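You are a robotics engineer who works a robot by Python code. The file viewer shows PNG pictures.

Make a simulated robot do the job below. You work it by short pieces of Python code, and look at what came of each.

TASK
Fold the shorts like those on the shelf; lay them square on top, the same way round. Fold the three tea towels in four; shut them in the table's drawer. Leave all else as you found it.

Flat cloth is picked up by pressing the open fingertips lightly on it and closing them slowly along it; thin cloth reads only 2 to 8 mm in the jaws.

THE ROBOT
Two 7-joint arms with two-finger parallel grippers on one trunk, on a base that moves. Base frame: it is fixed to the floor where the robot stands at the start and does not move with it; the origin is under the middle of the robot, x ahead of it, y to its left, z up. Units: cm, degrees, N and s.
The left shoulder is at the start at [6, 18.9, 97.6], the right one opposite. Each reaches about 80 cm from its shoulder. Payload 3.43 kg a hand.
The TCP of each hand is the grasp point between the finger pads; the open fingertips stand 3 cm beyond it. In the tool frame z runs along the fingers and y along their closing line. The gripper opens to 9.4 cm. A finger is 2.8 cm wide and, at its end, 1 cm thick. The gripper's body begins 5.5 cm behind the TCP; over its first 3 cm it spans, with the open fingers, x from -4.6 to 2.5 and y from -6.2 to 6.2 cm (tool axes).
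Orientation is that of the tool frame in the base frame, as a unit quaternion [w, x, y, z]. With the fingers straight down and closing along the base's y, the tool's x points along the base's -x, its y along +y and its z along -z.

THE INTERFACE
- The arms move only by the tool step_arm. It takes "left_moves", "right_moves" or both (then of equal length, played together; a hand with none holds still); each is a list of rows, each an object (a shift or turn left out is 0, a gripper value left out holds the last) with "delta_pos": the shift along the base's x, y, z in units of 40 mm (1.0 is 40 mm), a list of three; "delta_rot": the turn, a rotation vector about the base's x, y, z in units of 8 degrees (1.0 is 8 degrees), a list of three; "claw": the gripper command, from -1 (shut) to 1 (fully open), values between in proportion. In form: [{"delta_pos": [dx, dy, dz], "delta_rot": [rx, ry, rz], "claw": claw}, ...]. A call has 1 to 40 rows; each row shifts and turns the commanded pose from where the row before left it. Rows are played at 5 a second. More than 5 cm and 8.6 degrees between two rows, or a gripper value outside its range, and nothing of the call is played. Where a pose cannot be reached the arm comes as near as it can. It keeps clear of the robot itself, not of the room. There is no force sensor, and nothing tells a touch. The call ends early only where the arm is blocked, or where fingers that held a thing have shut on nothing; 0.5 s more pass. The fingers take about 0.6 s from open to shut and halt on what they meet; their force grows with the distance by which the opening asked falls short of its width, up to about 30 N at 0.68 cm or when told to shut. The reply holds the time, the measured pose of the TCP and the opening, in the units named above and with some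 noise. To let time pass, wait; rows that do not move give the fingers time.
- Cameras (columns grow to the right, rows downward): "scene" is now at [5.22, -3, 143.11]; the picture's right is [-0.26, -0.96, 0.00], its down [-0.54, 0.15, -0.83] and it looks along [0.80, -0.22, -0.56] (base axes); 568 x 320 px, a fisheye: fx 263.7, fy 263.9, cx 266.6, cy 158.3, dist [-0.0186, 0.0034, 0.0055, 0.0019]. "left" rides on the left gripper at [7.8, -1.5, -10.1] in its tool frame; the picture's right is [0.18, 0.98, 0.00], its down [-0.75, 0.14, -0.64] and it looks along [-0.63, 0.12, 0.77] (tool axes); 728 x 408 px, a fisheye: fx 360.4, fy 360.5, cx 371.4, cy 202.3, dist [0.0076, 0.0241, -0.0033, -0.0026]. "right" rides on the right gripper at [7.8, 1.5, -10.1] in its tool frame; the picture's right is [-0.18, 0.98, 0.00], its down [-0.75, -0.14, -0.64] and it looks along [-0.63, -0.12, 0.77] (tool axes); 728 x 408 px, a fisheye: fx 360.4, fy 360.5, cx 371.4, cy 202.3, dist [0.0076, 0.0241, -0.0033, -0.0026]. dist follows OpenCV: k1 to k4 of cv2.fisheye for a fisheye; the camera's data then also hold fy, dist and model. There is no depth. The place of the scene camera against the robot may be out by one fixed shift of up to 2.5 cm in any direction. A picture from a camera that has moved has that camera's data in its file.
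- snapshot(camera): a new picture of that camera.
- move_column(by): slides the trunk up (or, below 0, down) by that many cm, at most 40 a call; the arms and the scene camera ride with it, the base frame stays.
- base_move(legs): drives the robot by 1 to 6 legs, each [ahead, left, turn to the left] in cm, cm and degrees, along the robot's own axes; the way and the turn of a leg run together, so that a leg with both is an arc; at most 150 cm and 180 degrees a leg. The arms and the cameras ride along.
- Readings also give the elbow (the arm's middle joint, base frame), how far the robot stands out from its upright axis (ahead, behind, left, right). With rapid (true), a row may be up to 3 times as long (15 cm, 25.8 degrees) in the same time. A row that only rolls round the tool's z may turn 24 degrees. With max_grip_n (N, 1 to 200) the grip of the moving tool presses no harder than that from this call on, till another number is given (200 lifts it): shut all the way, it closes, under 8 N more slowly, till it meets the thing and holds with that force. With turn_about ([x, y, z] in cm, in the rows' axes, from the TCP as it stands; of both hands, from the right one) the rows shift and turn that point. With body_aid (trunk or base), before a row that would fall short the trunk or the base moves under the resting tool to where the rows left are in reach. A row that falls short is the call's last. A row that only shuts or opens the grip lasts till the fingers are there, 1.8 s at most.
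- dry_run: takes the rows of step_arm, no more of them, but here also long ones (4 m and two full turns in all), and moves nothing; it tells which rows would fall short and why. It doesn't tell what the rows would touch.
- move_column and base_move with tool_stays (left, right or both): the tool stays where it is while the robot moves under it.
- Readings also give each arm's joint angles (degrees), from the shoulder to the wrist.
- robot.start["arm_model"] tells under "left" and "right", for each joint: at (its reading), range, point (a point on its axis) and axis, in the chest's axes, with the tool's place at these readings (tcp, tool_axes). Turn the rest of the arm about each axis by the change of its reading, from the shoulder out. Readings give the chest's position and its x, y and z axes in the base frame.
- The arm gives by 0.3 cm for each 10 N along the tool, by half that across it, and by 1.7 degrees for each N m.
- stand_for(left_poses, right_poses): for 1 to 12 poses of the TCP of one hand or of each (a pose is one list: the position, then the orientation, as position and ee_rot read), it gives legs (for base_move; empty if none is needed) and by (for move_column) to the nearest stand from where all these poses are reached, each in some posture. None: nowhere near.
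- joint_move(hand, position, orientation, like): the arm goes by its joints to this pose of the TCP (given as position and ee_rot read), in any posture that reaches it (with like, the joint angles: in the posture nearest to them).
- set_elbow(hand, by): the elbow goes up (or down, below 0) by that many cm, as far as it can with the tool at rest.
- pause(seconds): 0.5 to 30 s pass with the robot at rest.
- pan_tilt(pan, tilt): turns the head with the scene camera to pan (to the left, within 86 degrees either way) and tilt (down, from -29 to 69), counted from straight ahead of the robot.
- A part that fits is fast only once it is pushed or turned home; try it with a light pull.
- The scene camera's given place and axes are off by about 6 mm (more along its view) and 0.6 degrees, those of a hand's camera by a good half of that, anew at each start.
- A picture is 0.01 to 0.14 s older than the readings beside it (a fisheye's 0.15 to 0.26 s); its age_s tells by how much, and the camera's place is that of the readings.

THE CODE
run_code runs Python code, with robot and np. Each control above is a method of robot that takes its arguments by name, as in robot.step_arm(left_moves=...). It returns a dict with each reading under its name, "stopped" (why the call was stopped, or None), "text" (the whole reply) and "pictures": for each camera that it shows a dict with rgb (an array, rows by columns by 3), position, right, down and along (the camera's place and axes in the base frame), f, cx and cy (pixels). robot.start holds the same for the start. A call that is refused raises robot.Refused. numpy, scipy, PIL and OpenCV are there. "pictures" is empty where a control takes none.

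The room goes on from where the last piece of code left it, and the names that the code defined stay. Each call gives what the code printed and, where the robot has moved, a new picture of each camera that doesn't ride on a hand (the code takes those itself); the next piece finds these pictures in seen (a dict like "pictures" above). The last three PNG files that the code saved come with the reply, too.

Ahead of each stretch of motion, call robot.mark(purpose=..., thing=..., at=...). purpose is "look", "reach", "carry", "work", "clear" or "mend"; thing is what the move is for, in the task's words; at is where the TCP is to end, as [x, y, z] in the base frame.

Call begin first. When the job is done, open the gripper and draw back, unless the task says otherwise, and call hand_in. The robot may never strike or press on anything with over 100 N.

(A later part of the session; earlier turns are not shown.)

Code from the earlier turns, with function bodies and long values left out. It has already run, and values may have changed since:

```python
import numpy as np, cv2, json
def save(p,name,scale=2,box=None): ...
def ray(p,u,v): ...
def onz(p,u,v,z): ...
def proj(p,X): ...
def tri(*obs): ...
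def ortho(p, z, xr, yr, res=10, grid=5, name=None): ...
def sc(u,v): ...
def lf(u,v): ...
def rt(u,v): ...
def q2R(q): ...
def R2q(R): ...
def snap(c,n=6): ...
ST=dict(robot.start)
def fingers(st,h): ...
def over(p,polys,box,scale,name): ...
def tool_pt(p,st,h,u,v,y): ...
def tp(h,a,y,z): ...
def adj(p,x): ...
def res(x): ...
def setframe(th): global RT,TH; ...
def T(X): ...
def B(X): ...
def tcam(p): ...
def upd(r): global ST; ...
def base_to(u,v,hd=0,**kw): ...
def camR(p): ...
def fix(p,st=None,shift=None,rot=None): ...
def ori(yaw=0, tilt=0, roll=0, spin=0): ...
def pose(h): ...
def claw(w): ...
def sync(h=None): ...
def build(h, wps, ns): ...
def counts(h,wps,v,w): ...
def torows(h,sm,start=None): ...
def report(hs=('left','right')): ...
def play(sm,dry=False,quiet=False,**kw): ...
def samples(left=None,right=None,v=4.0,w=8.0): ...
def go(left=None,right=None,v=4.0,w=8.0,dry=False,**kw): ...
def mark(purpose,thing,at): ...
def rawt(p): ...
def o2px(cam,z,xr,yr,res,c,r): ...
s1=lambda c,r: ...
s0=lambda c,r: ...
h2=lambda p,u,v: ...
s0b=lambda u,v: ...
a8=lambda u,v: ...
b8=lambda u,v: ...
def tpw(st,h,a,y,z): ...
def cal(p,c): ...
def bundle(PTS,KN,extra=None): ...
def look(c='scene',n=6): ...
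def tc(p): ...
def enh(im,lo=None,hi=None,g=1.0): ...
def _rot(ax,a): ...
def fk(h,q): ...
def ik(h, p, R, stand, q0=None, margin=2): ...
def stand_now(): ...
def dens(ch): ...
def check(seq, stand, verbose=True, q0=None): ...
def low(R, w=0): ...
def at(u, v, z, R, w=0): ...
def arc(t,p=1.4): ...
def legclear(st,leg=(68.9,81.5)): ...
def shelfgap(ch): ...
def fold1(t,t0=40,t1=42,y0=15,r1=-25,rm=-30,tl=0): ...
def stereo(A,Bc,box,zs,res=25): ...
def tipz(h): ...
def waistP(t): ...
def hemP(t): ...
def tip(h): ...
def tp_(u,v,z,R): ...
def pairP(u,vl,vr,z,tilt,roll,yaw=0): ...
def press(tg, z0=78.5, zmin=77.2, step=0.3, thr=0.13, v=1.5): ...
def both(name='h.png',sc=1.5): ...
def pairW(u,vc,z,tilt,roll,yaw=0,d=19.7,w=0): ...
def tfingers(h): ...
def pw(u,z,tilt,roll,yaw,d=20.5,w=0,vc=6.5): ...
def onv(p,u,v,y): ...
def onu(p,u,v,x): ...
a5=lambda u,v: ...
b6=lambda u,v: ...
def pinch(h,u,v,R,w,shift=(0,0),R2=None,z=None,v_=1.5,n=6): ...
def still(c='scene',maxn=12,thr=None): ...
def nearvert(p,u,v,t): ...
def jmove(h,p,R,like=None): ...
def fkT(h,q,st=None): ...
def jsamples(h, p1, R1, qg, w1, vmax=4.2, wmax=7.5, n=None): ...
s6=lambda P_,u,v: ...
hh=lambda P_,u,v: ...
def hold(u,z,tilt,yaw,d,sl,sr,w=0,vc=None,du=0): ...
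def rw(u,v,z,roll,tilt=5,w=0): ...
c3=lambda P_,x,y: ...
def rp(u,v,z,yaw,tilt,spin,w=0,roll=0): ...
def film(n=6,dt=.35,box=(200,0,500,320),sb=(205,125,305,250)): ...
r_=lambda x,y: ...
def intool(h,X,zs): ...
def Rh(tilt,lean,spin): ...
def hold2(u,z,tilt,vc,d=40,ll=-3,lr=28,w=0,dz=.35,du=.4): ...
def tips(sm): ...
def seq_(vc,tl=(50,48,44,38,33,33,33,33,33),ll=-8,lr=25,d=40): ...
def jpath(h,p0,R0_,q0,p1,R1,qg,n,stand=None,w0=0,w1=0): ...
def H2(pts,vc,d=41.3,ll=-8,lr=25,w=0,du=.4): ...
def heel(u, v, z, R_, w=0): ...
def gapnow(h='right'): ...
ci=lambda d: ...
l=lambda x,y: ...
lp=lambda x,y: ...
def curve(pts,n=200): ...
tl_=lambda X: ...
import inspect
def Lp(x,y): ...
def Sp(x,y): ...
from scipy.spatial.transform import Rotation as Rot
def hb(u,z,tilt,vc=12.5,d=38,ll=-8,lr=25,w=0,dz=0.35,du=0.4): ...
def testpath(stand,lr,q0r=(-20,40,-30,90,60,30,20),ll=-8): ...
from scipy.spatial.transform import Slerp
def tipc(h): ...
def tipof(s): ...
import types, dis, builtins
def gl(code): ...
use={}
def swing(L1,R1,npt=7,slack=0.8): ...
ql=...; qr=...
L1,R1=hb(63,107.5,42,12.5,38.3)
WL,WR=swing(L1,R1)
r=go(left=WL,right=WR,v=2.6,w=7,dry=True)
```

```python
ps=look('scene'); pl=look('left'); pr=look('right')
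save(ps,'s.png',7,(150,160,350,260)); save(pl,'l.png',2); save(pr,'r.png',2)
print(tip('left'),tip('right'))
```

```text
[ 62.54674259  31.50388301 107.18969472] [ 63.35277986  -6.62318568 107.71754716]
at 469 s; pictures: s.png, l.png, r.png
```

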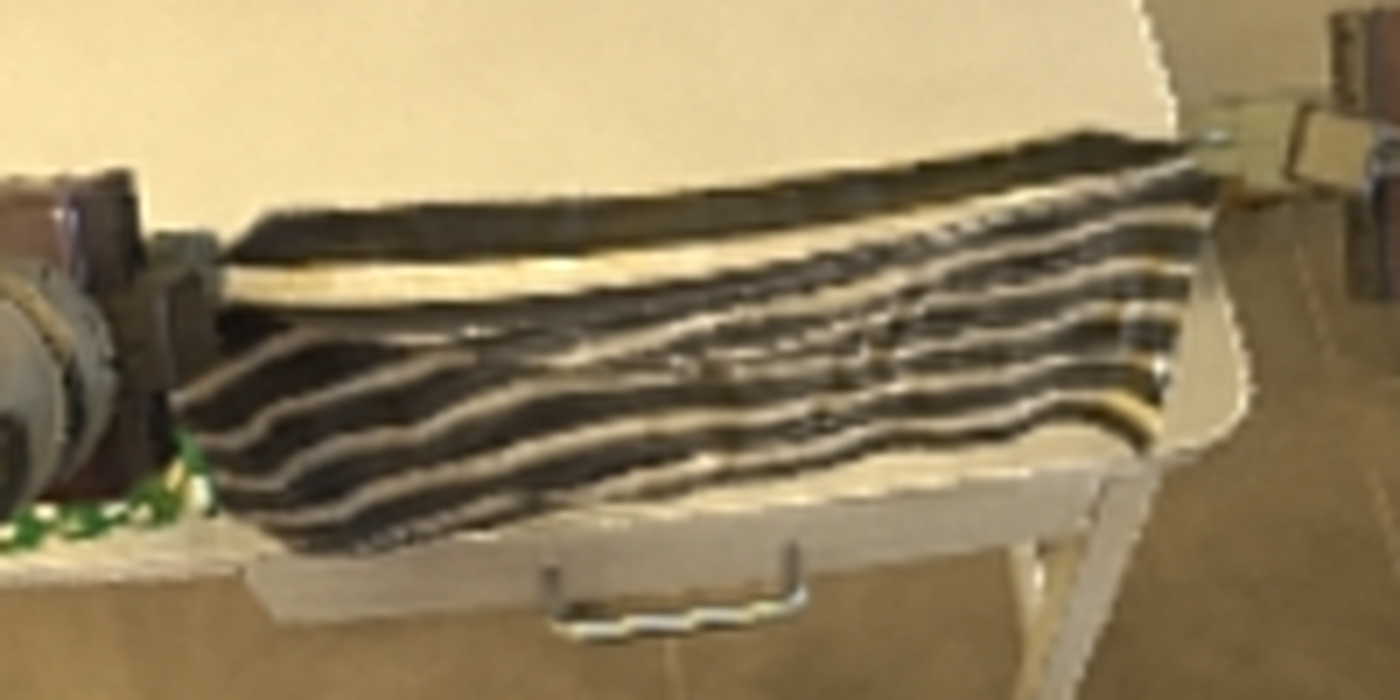

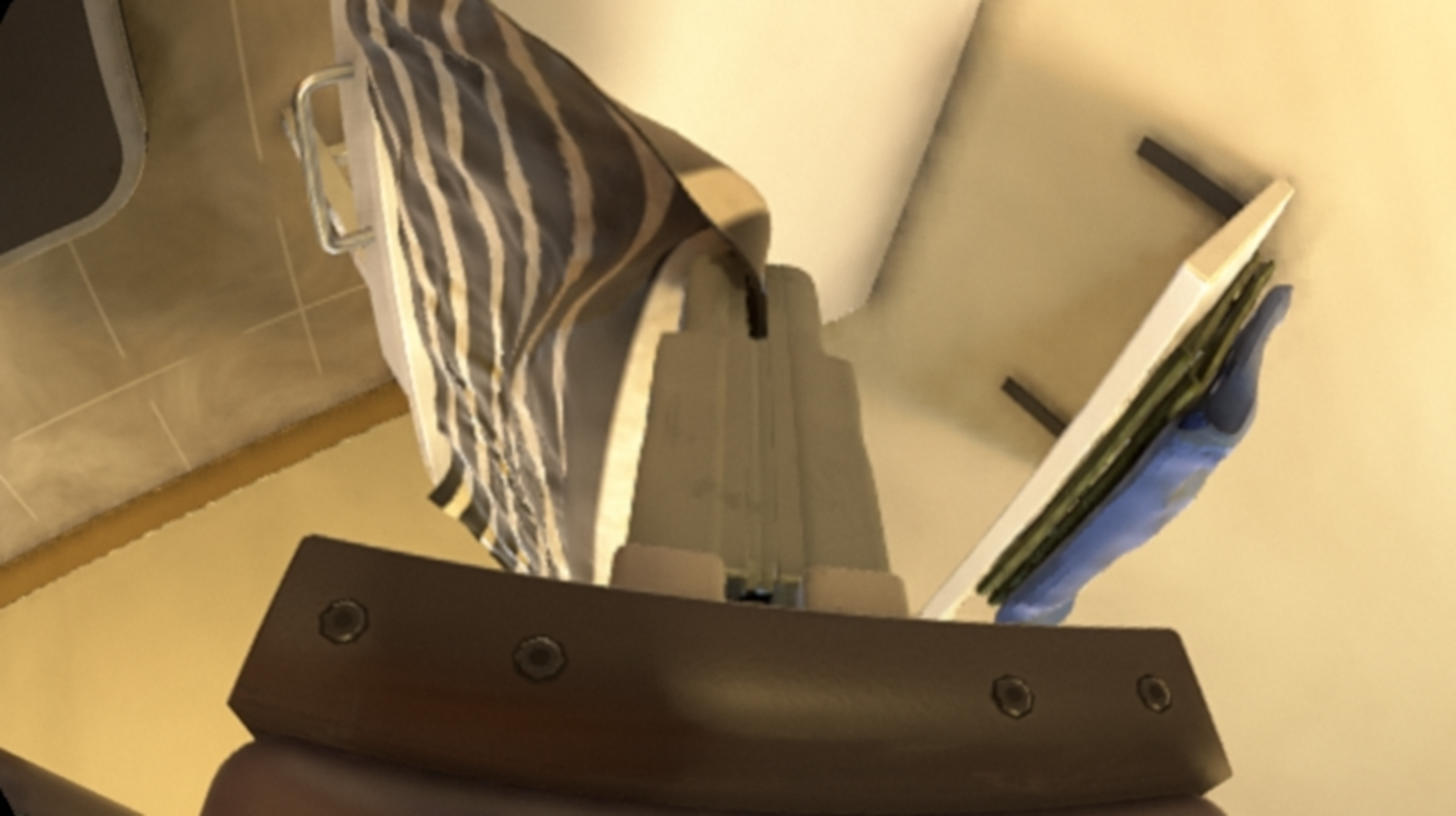

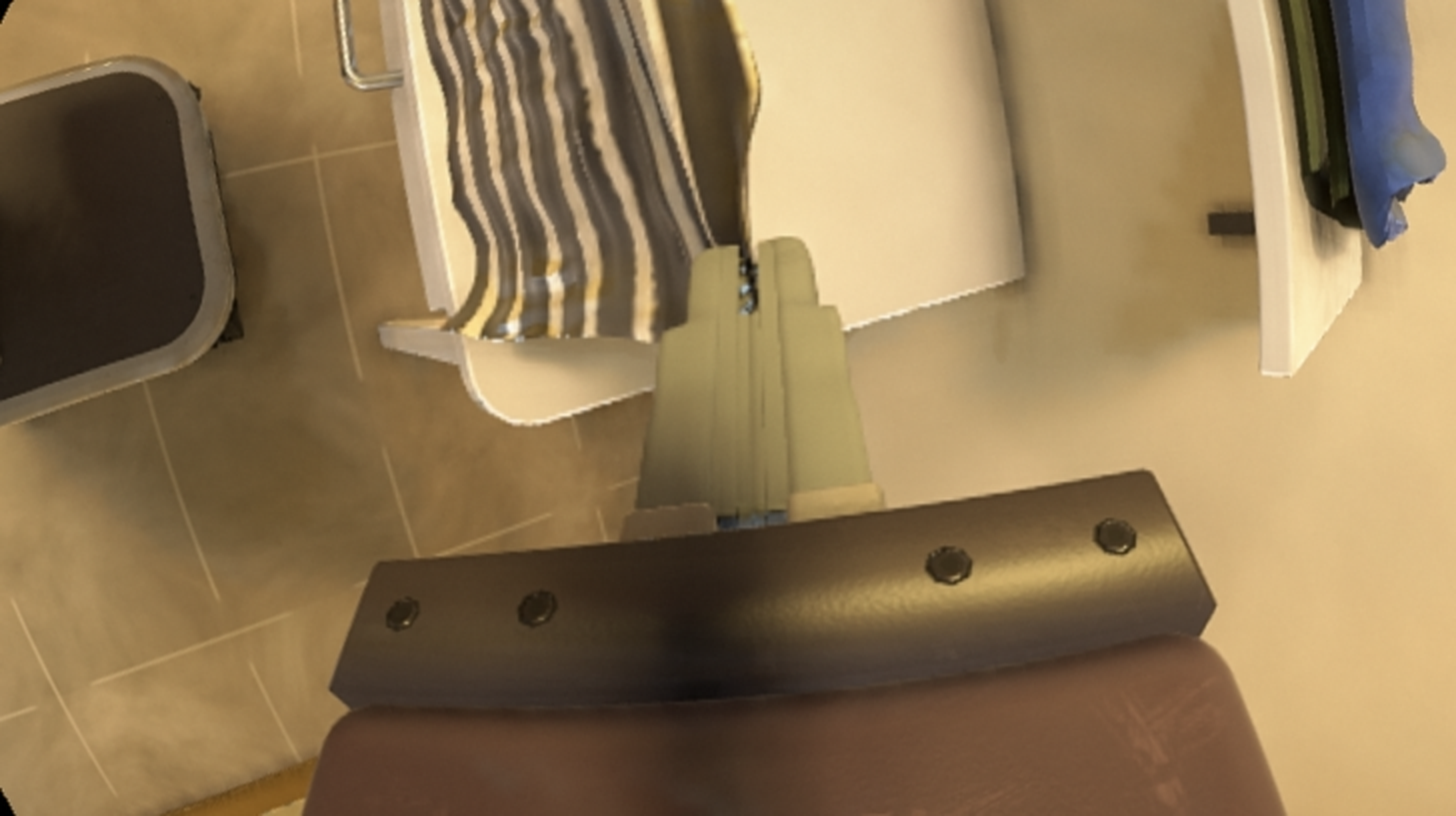

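```python
def S7(x,y): return (ps,150+x/7-0.5+1/14,160+y/7-0.5+1/14)
print('low right',tri(S7(1148,450),hh(pl,428,497),hh(pr,443,328)), tri(hh(pl,428,497),hh(pr,443,328)))
print('top kink R',tri(S7(1090,130),hh(pr,760,92)))
for sp in [(300,552),(400,540),(700,490),(1050,420)]:
    print(sp,[np.round(onz(*S7(*sp),z),1).tolist() for z in (80,82)])
print('left bulge',[np.round(onz(*S7(175,400),z),1).tolist() for z in (98,100,102)])
print('top edge',[np.round(onz(*S7(*sp),106),1).tolist() for sp in [(270,215),(500,203),(700,188),(1090,130)]])
for h_ in ('left','right'): print((np.array(proj(ps,np.array(tip(h_))))-[150,160]+0.5)*7)
```

```text
low right (array([61.8 , -7.46, 81.08]), [0.36, 0.89, 0.84]) (array([61.74, -7.18, 81.15]), [0.84, 0.84])
top kink R (array([ 63.77,  -2.06, 108.03]), [0.32, 0.32])
(300, 552) [[62.5, 33.8, 80.0], [61.7, 33.3, 82.0]]
(400, 540) [[62.7, 28.7, 80.0], [61.8, 28.3, 82.0]]
(700, 490) [[63.7, 13.9, 80.0], [62.8, 13.9, 82.0]]
(1050, 420) [[64.8, -3.6, 80.0], [63.9, -3.2, 82.0]]
left bulge [[62.1, 34.5, 98.0], [61.0, 33.8, 100.0], [59.9, 33.2, 102.0]]
top edge [[65.3, 28.4, 106.0], [64.7, 19.6, 106.0], [64.3, 12.3, 106.0], [64.7, -2.5, 106.0]]
[179.44581245 269.47007442]
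[1212.86752373  119.89717598]
at 469 s; pictures: none, as the robot has not moved
```

```python
def HB(pts,vc=12.6,d=39.1,w=0,**k):
    P_=[hb(*p,vc=vc,d=d,w=w,**k) for p in pts]
    return dict(left=[p[0] for p in P_],right=[p[1] for p in P_])
W=HB([(60.3,105.5,42),(60.0,103.0,42),(63.5,101.5,40),(68,99.3,37),(79,93.3,33),(85.5,88.5,30)])
r=go(**W,v=2.0,dry=True)
if 'every row is in reach' in r['text']:
    mark('work','black tea towel',(85.5,12.6,88.5))
    go(**W,v=2.0)
    ps=look('scene'); pl=look('left',3); pr=look('right',3)
    ortho(ps,78,(55,100),(-20,65),0.07,5,'o.png'); save(pl,'l.png',1.5); save(pr,'r.png',1.5)
    print(gapnow())
```

```text
dry 21 every row is in reach
left [83.73 32.44 90.68] off [ 0.11 -0.12 -0.04] 0.1 w 0.21 q [3.1, 52.9, 13.4, 90.7, -55.1, -11.7, -38.1]
right [84.56 -8.2  91.05] off [ 0.02  0.02 -0.15] 0.3 w 0.24 q [15.3, 57.9, 13.2, 80.3, 80.7, 32.0, -4.4]
(np.float64(14.3), [[44.0, -8.0, 127.0], [60.0, -13.0, 129.0], [67.0, -14.0, 123.0]])
at 474 s; pictures: scene, l.png, r.png
```

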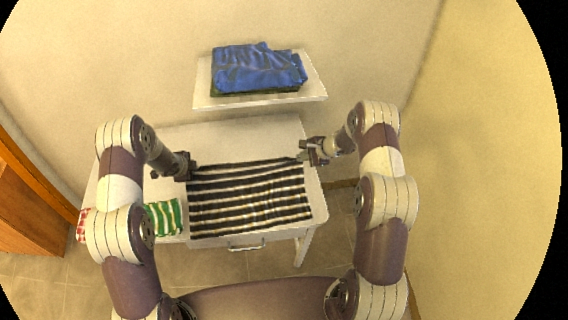

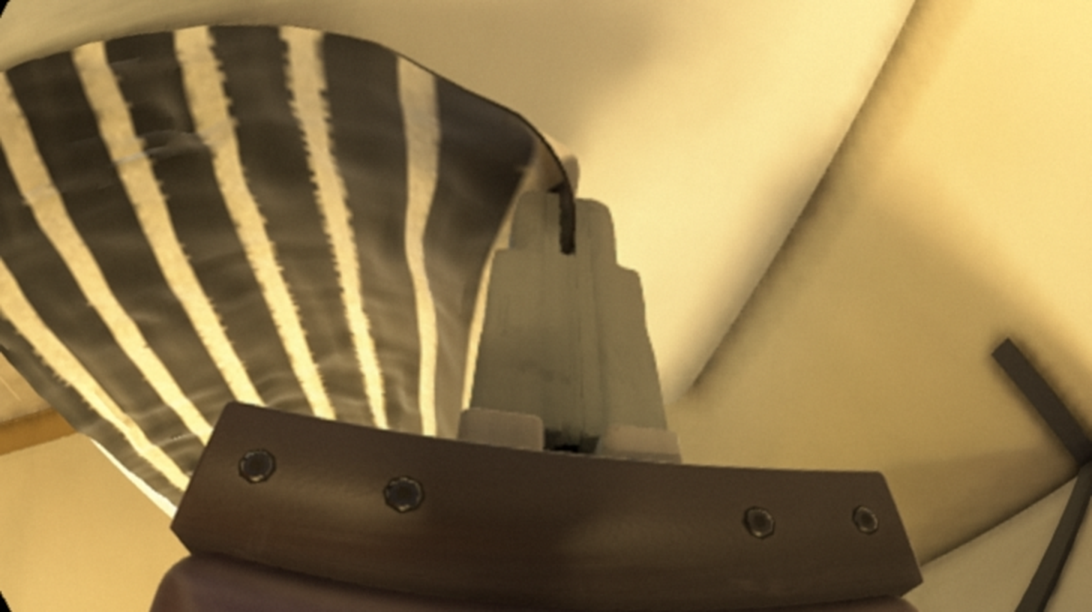

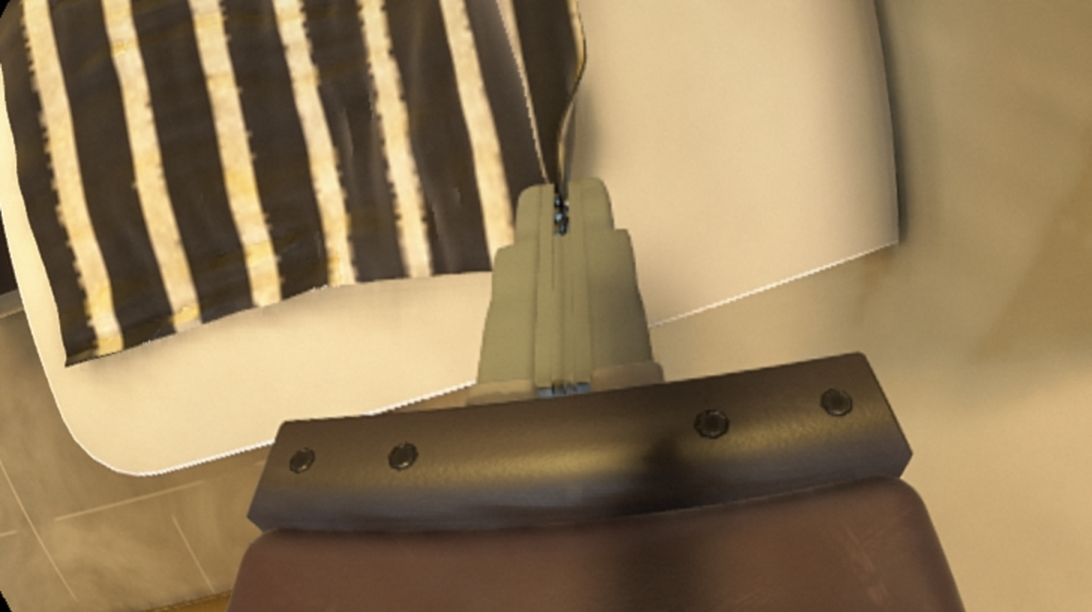

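```python
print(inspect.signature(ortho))
ortho(ps,78,(55,100),(-20,65),14,5,'o.png')
save(ps,'s.png',8,(160,140,330,250))
print(np.round(onz(*hh(pr,66*2/1.5,365*2/1.5),77.9),1))
```

```text
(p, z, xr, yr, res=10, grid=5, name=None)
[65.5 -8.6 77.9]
at 474 s; pictures: o.png, s.png
```

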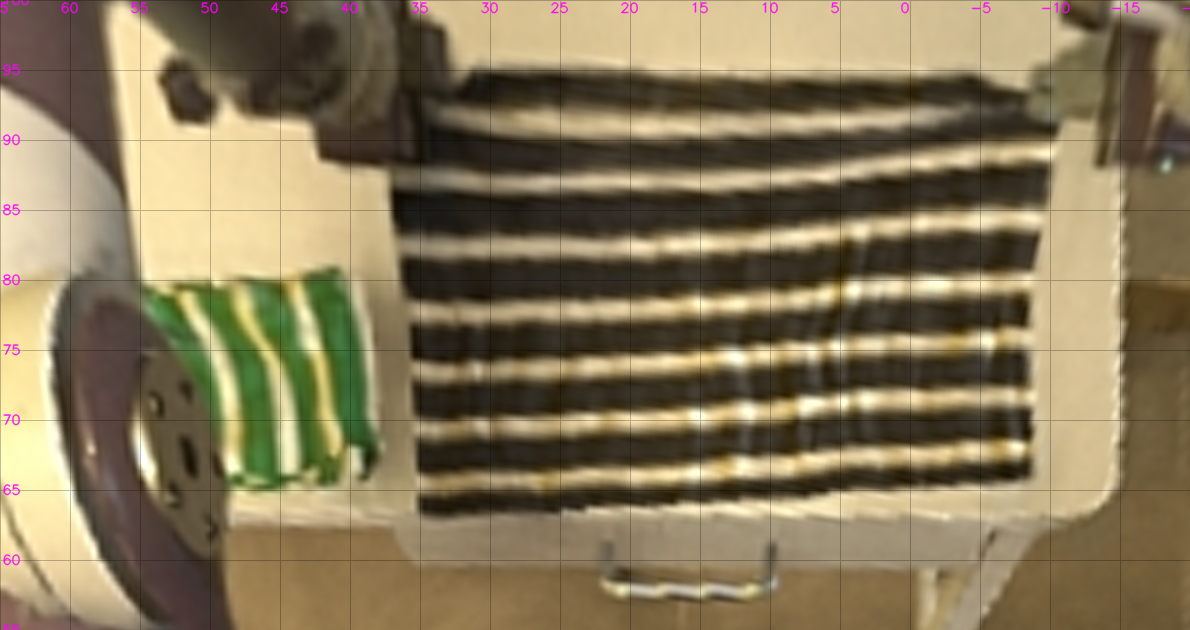

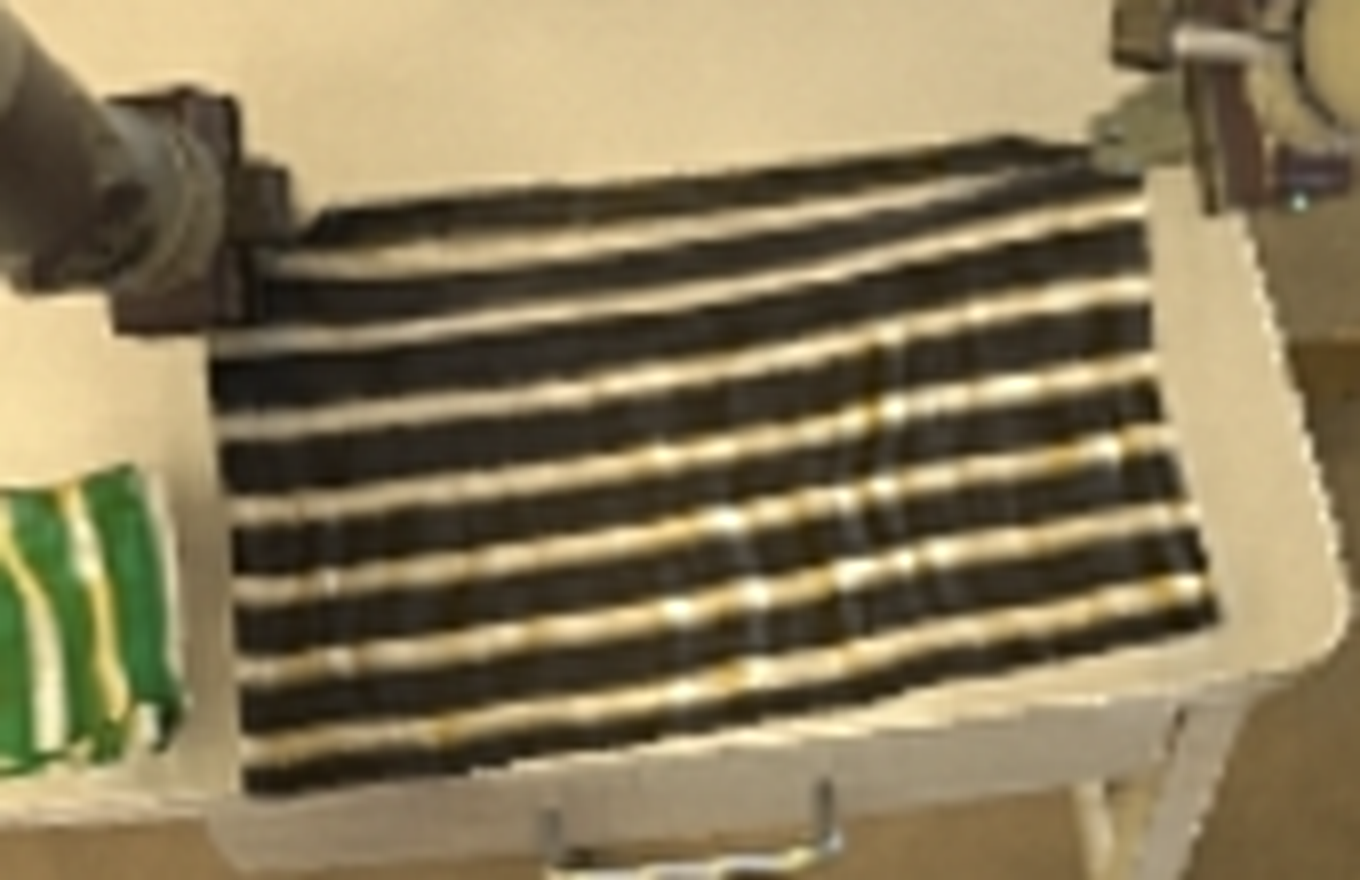

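```python
Lw=hb(88.8,88.2,29,vc=12.6,d=39.1)[0]; Rw=hb(86.5,88.3,30,vc=12.6,d=39.1)[1]
r=go(left=[Lw],right=[Rw],v=1.2,dry=True)
if 'every row is in reach' in r['text']:
    go(left=[Lw],right=[Rw],v=1.2)
    ps=look('scene'); ortho(ps,78,(55,100),(-20,65),14,5,'o.png'); print(gapnow(),tip('left'),tip('right'))
```

```text
dry 3 every row is in reach
left [87.   32.54 90.49] off [ 0.04 -0.03  0.04] 0.1 w 0.21 q [3.0, 66.4, -6.7, 91.7, -88.5, -9.6, -4.2]
right [85.5  -8.11 90.84] off [-0.04  0.1  -0.16] 0.2 w 0.24 q [14.9, 59.9, 11.7, 78.2, 78.5, 32.1, -1.4]
(np.float64(13.6), [[44.0, -8.0, 127.0], [60.0, -12.0, 129.0], [67.0, -14.0, 123.0]]) [88.44662251 32.11809138 87.89400082] [86.8592735  -6.85599706 88.48051307]
at 476 s; pictures: scene, o.png
```

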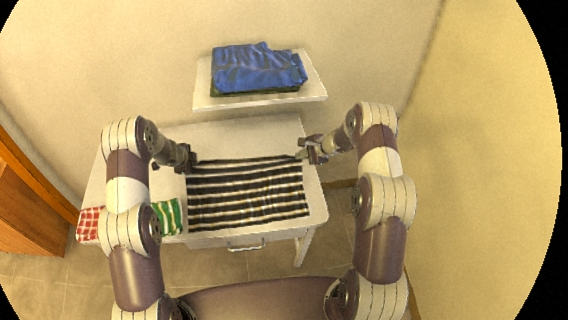

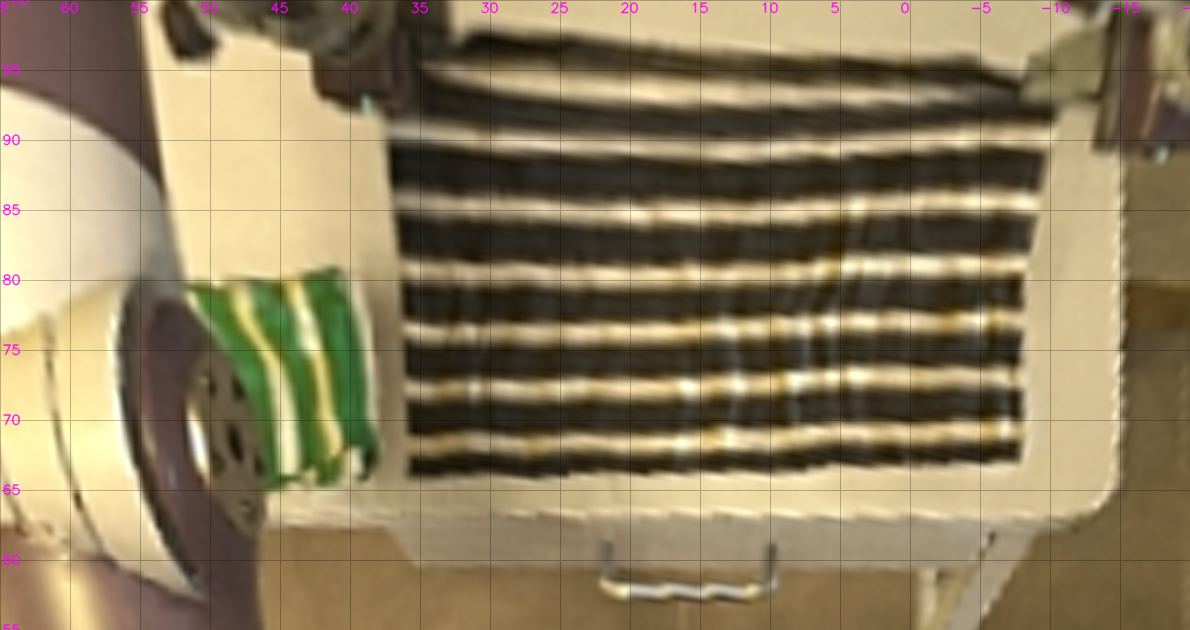

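```python
mark('work','black tea towel',(69,13,80.1))
ptsL=[(84.5,89.6,32),(77,88,34),(71,83.5,36),(68.6,80.2,38)]; ptsR=[(83.5,89.6,32),(77,88,34),(71.6,83.5,36),(69.4,80.2,38)]
W=dict(left=HB(ptsL,vc=13.0)['left'],right=HB(ptsR,vc=13.0)['right'])
r=go(**W,v=1.8,dry=True)
if 'every row is in reach' in r['text']:
    go(**W,v=1.8)
    ps=look('scene'); pl=look('left',3); pr=look('right',3)
    ortho(ps,78.5,(55,100),(-20,65),14,5,'o.png'); save(pl,'l.png',2); save(pr,'r.png',2); print(tip('left'),tip('right'))
```

```text
dry 16 every row is in reach
left [66.44 32.91 82.23] off [ 0.07 -0.06  0.04] 0.3 w 0.21 q [6.9, 51.6, 40.8, 105.7, -15.0, -56.0, -87.3]
right [67.94 -7.74 82.56] off [-0.19  0.08 -0.13] 0.3 w 0.24 q [24.8, 48.4, 48.8, 88.8, 123.2, 47.8, -68.8]
[68.2574332  32.48453294 79.8840935 ] [69.62235816 -6.4645678  80.42827829]
at 480 s; pictures: scene, o.png, l.png, r.png
```

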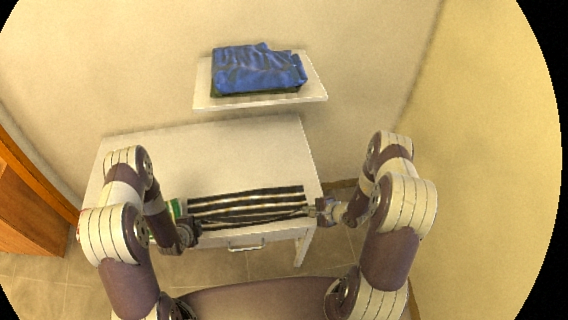

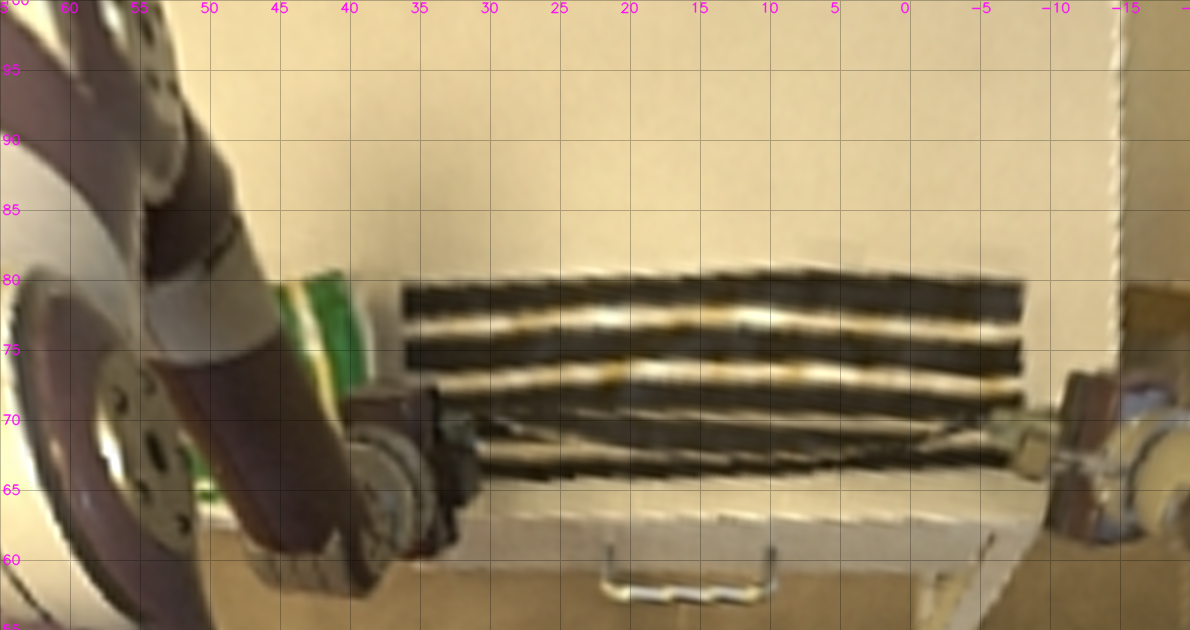

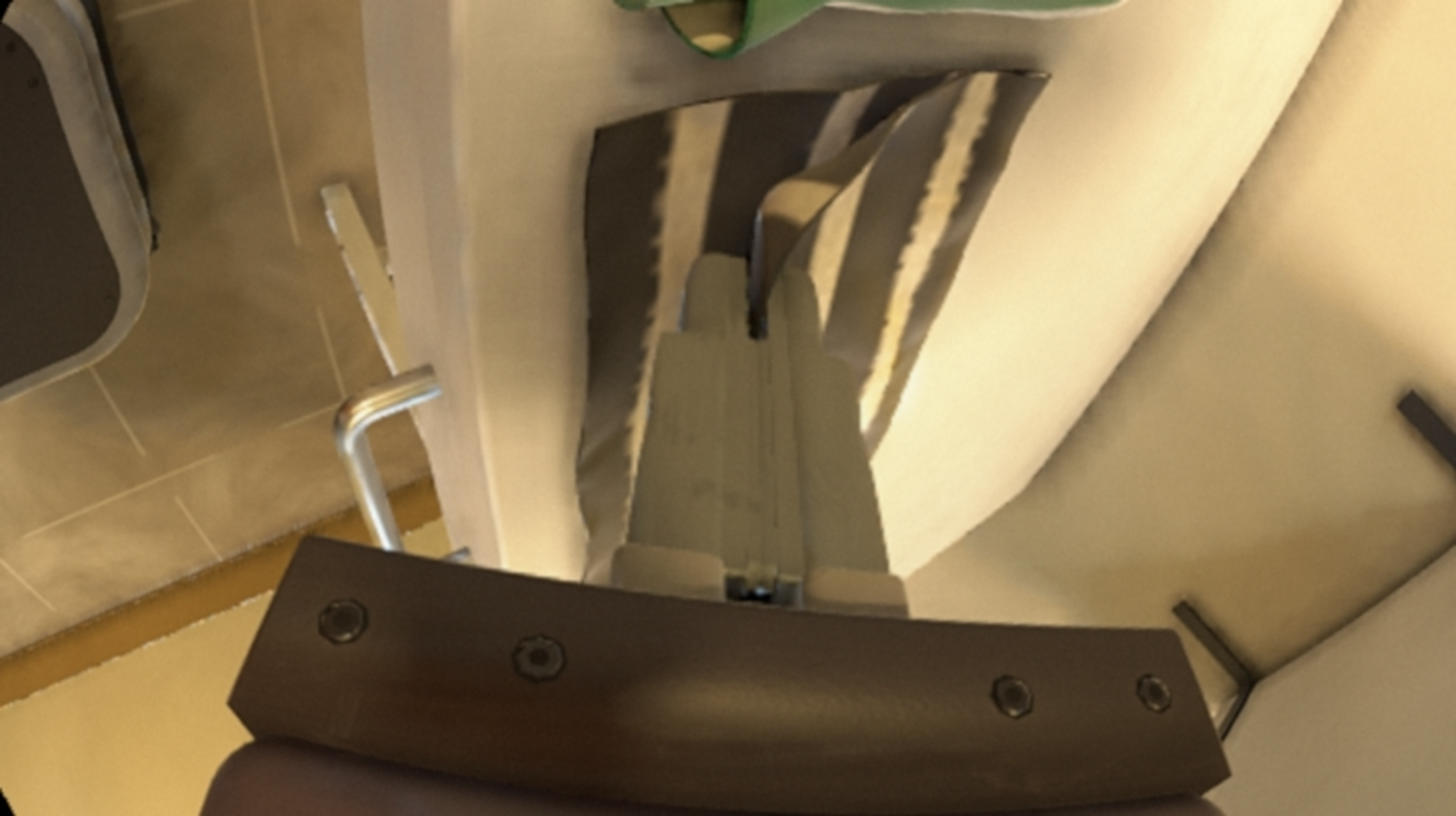

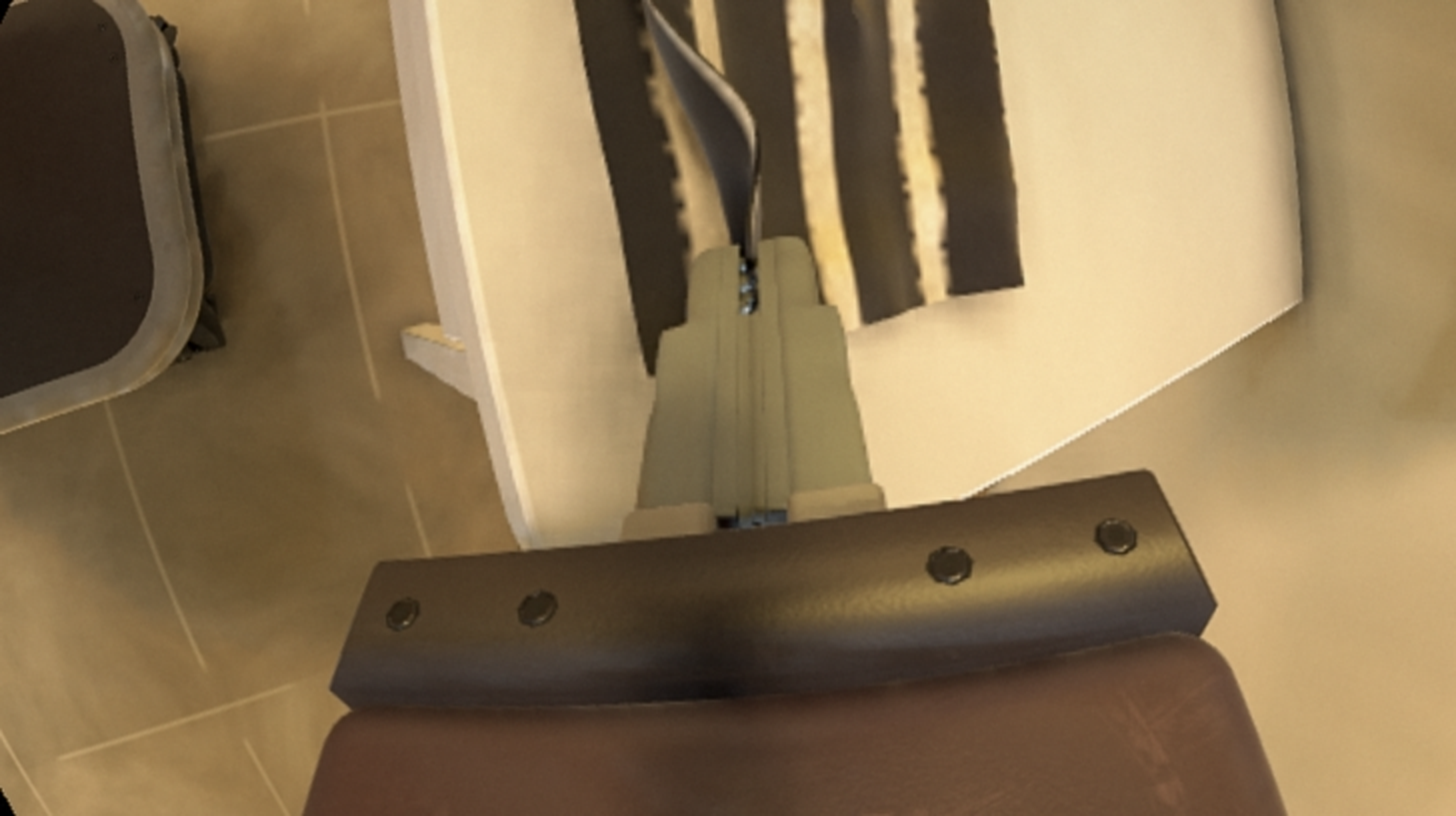

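```python
for r_ in (4,-25): 
    w_=rw(73,10,85,r_); print(r_,np.round(w_[0],1),np.round(w_[1].as_matrix(),2))
ARC=[(-4.5,78.6,4),(-3.5,84,0),(1,90.5,-5),(8,94,-10),(16,94,-15),(24,90.5,-20),(30,85.5,-23),(33,80.6,-25)]
for st_ in [stand_now(),(28,27,0,119.4),(25,20,0,119.4)]:
    print(np.round(st_,1)); qr=np.array([15,40,30,95,120,30,-140.])
    for q0_ in ([15,40,30,95,120,30,-140.],[0,40,-30,95,0,-30,0.]):
        qr=np.array(q0_); out=[]
        for v_,z_,ro in ARC:
            w_=rw(73.5,v_,z_,ro); qr,er,ch=ik('right',w_[0],w_[1],st_,qr); out.append((np.round(qr).astype(int).tolist(),round(er,1)))
        print('  ',out[0],out[3],out[5],out[-1],max(o[1] for o in out))
```

```text
4 [72.7  9.8 88. ] [[-1.    0.    0.09]
 [ 0.01  1.    0.07]
 [-0.09  0.07 -0.99]]
-25 [72.7 11.3 87.7] [[-1.   -0.    0.09]
 [-0.04  0.91 -0.42]
 [-0.08 -0.42 -0.9 ]]
[ 25.2  14.1   0.  119.3]
   ([2, 76, -13, 105, 28, 9, -29], 0.0) ([-23, 58, -19, 108, -20, 34, 39], 0.0) ([-42, 73, -12, 74, -22, 53, 55], 1.7) ([-49, 88, -3, 47, -23, 53, 61], 5.7) 5.7
   ([2, 76, -13, 105, -152, -9, 151], 0.0) ([-14, 47, -4, 112, -162, -15, 170], 6.6) ([-29, 59, -4, 95, -162, -20, 170], 13.4) ([-36, 78, -4, 74, -162, -21, 170], 16.9) 16.9
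[ 28.   27.    0.  119.4]
   ([21, 76, -13, 105, 32, 10, -52], 0.0) ([-6, 51, -17, 123, -30, 21, 33], 0.0) ([-32, 66, -19, 104, -31, 40, 58], 0.0) ([-43, 86, -12, 70, -27, 53, 61], 0.2) 0.2
   ([21, 76, -13, 105, -148, -10, 128], 0.0) ([1, 51, -19, 132, -162, -6, 160], 4.7) ([-19, 59, -19, 123, -162, -7, 170], 9.8) ([-29, 78, -19, 105, -162, -7, 170], 13.2) 13.2
[ 25.   20.    0.  119.4]
   ([10, 76, -13, 103, 26, 11, -35], 0.0) ([-15, 56, -18, 113, -23, 29, 34], 0.0) ([-37, 73, -18, 82, -24, 53, 53], 0.0) ([-45, 94, -19, 62, -25, 53, 60], 3.5) 3.5
   ([10, 76, -13, 103, -154, -11, 145], 0.0) ([-8, 55, -21, 124, -162, -12, 169], 5.7) ([-24, 65, -21, 111, -162, -15, 170], 11.8) ([-32, 84, -21, 91, -162, -16, 170], 15.2) 15.2
at 480 s; pictures: none, as the robot has not moved
```

```python
mark('clear','black tea towel',(67,13,87))
def along(wp,dz_,w_,extra=(0,0,0)): return (np.array(wp[0])+wp[1].as_matrix()[:,2]*dz_+np.array(extra),wp[1],w_)
La,Ra_=W['left'][-1],W['right'][-1]
WL=[along(La,-0.2,1.8)+(1.0,3),along(La,-3.5,2.2,(0,0.6,-0.3))+(1.2,3),along(La,-7,3,(0,2,1))+(2.5,2)]
WR=[along(Ra_,-0.2,1.8)+(1.0,3),along(Ra_,-3.5,2.2,(0,0,-0.3))+(1.2,3),along(Ra_,-7,3,(0,0,1))+(2.5,2)]
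r=go(left=WL,right=WR,dry=True)
if 'every row is in reach' in r['text']:
    go(left=WL,right=WR)
    ps=look('scene'); pl=look('left',3); pr=look('right',3)
    ortho(ps,78.3,(55,100),(-20,65),14,5,'o.png'); save(pl,'l.png',1.5); save(pr,'r.png',1.5)
```

```text
dry 8 every row is in reach
left [62.12 35.97 88.68] off [0.02 0.03 0.03] 0.2 w 3.01 q [17.4, 37.5, 42.8, 120.6, -22.1, -57.6, -92.2]
right [ 64.06 -10.67  88.56] off [-0.16  0.11 -0.13] 0.3 w 2.97 q [34.1, 35.1, 49.0, 101.7, 114.2, 46.5, -69.0]
at 483 s; pictures: scene, o.png, l.png, r.png
```

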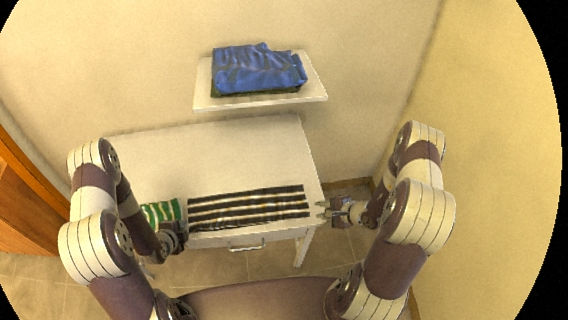

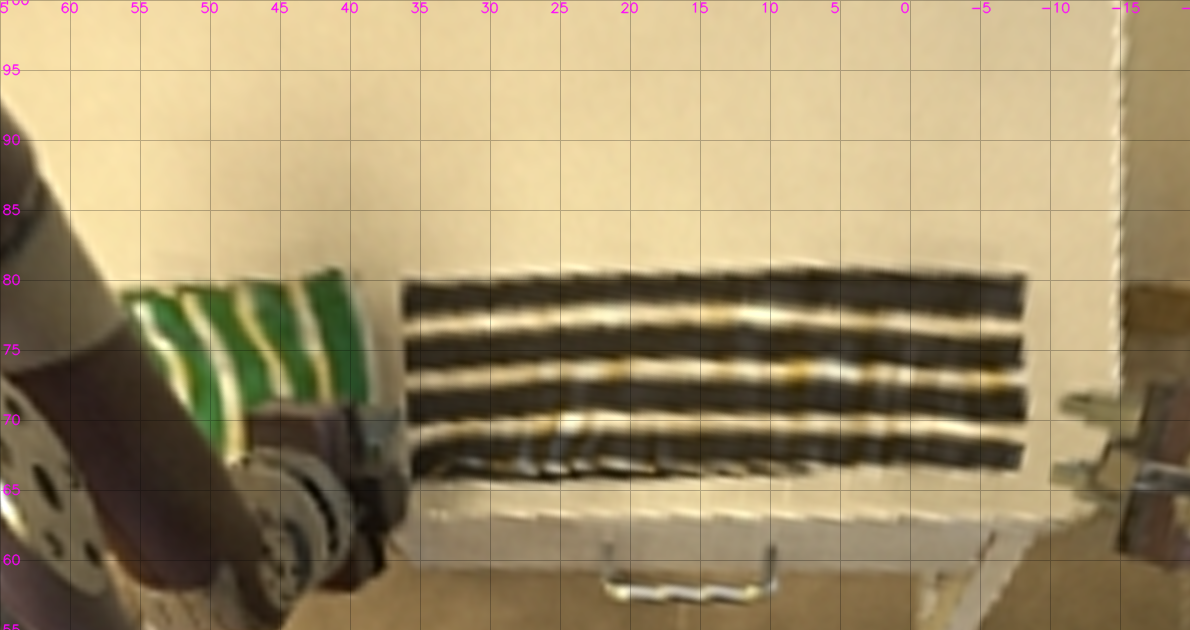

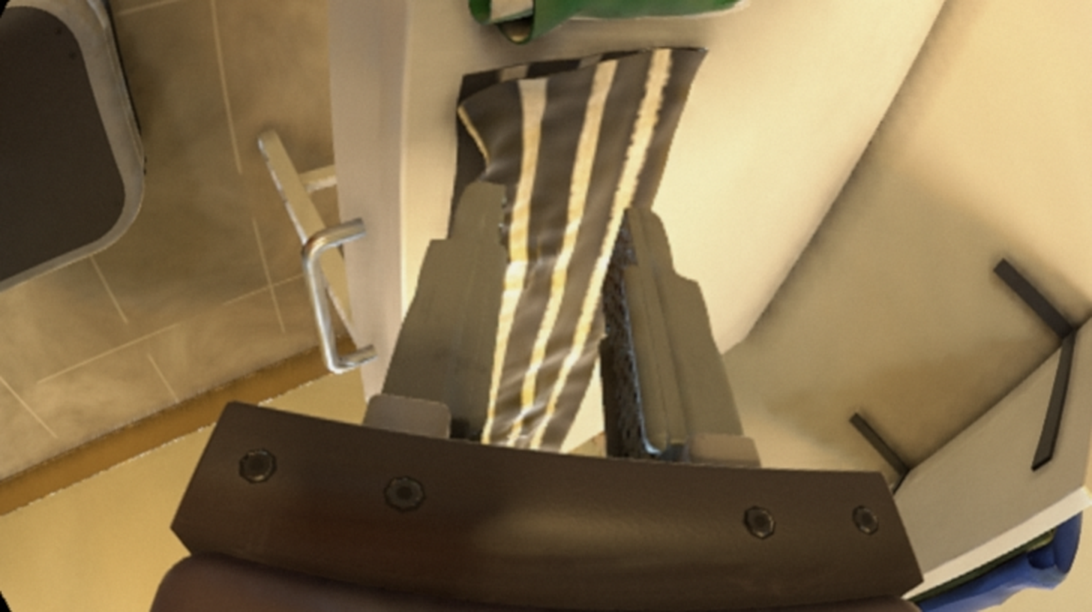

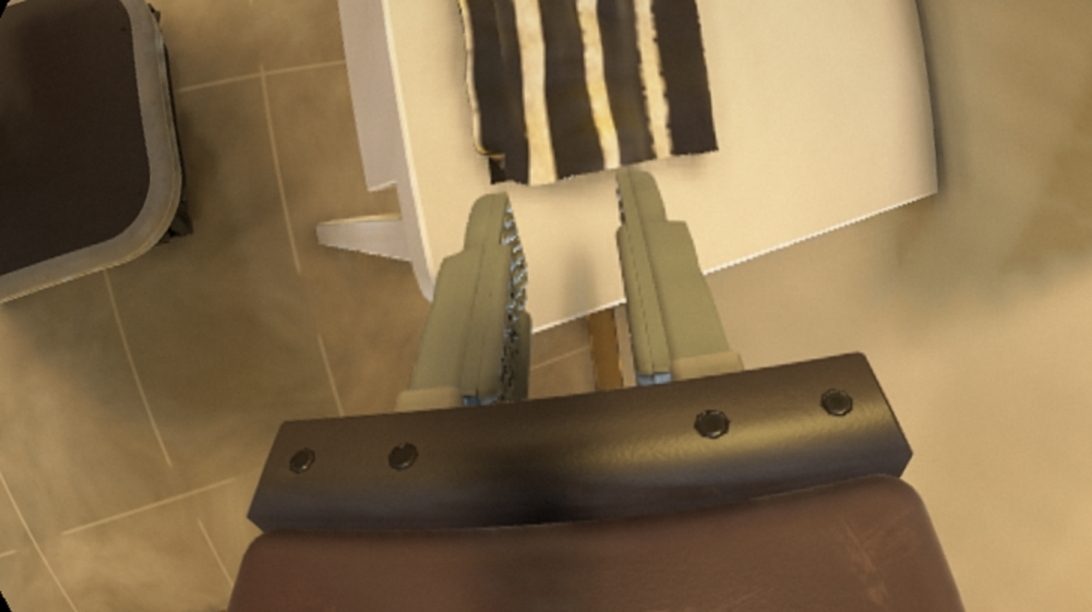

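```python
mark('reach','right end of the black tea towel',(74.3,-7.2,78.5))
Rs=ori(0,5,4)
WR=[at(74.3,-7.2,84.5,Rs,5.6)]; WL=[rp(62,54,92,0,25,0,5.6)]
print(WR[0][0],WR[0][2:])
r=go(left=WL,right=WR,dry=True); 
if 'every row is in reach' in r['text']:
    go(left=WL,right=WR)
    base_to(28,27,tool_stays='right'); sync(); report()
    ps=look('scene'); pr=look('right')
    ortho(ps,78.3,(55,100),(-20,65),14,5,'o.png'); save(pr,'r.png',2); print(stand_now())
```

```text
74.03853277175702 [87.86809946]
Traceback (most recent call last):
  File "code228", line 5, in <module>
    r=go(left=WL,right=WR,dry=True);
  File "code8", line 63, in go
    return play(samples(left,right,v,w),dry=dry,**kw)
                ~~~~~~~^^^^^^^^^^^^^^^^
  File "code8", line 60, in samples
    ns=np.max([counts(h,W[h],v,w) for h in W],0)
               ~~~~~~^^^^^^^^^^^^
  File "code8", line 29, in counts
    n=max(1,int(np.ceil(np.linalg.norm(p1-p)/vv-1e-6)),int(np.ceil(np.degrees((R1*R.inv()).magnitude())/w-1e-6)))
                                                                               ~~^~~~~~~~
TypeError: unsupported operand type(s) for *: 'float' and 'scipy.spatial.transform._rotation.Rotation'
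at 483 s; pictures: none, as the robot has not moved
```

```python
WR=[(at(74.3,-7.2,84.5,Rs,5.6),Rs,5.6)]
r=go(left=WL,right=WR,dry=True)
if 'every row is in reach' in r['text']:
    go(left=WL,right=WR)
    base_to(28,27,tool_stays='right'); sync(); report()
    ps=look('scene'); pr=look('right')
    ortho(ps,78.3,(55,100),(-20,65),14,5,'o.png'); save(pr,'r.png',2); print(stand_now())
```

```text
dry 12 every row is in reach
left [60.79 54.04 94.81] off [0.06 0.04 0.09] 0.2 w 5.6 q [45.0, 37.0, 11.1, 126.7, -54.1, -22.0, 9.9]
right [73.99 -7.24 87.74] off [-0.05  0.17 -0.13] 0.3 w 5.56 q [5.7, 57.0, 4.6, 98.9, 17.9, 15.7, -22.4]
base [27.8 27.3  0. ] 0.1 None
left [63.92 67.13 94.75] off [0. 0. 0.] 0.0 w 5.6 q [44.9, 37.1, 11.2, 126.6, -53.9, -22.0, 9.8]
right [74.03 -7.15 87.73] off [0. 0. 0.] 0.0 w 5.56 q [24.1, 56.3, 6.8, 96.2, 18.9, 18.7, -41.5]
(np.float64(28.188400276723407), np.float64(27.381398609991045), np.float64(-0.04020537228384098), np.float64(119.35))
at 489 s; pictures: scene, o.png, r.png
```

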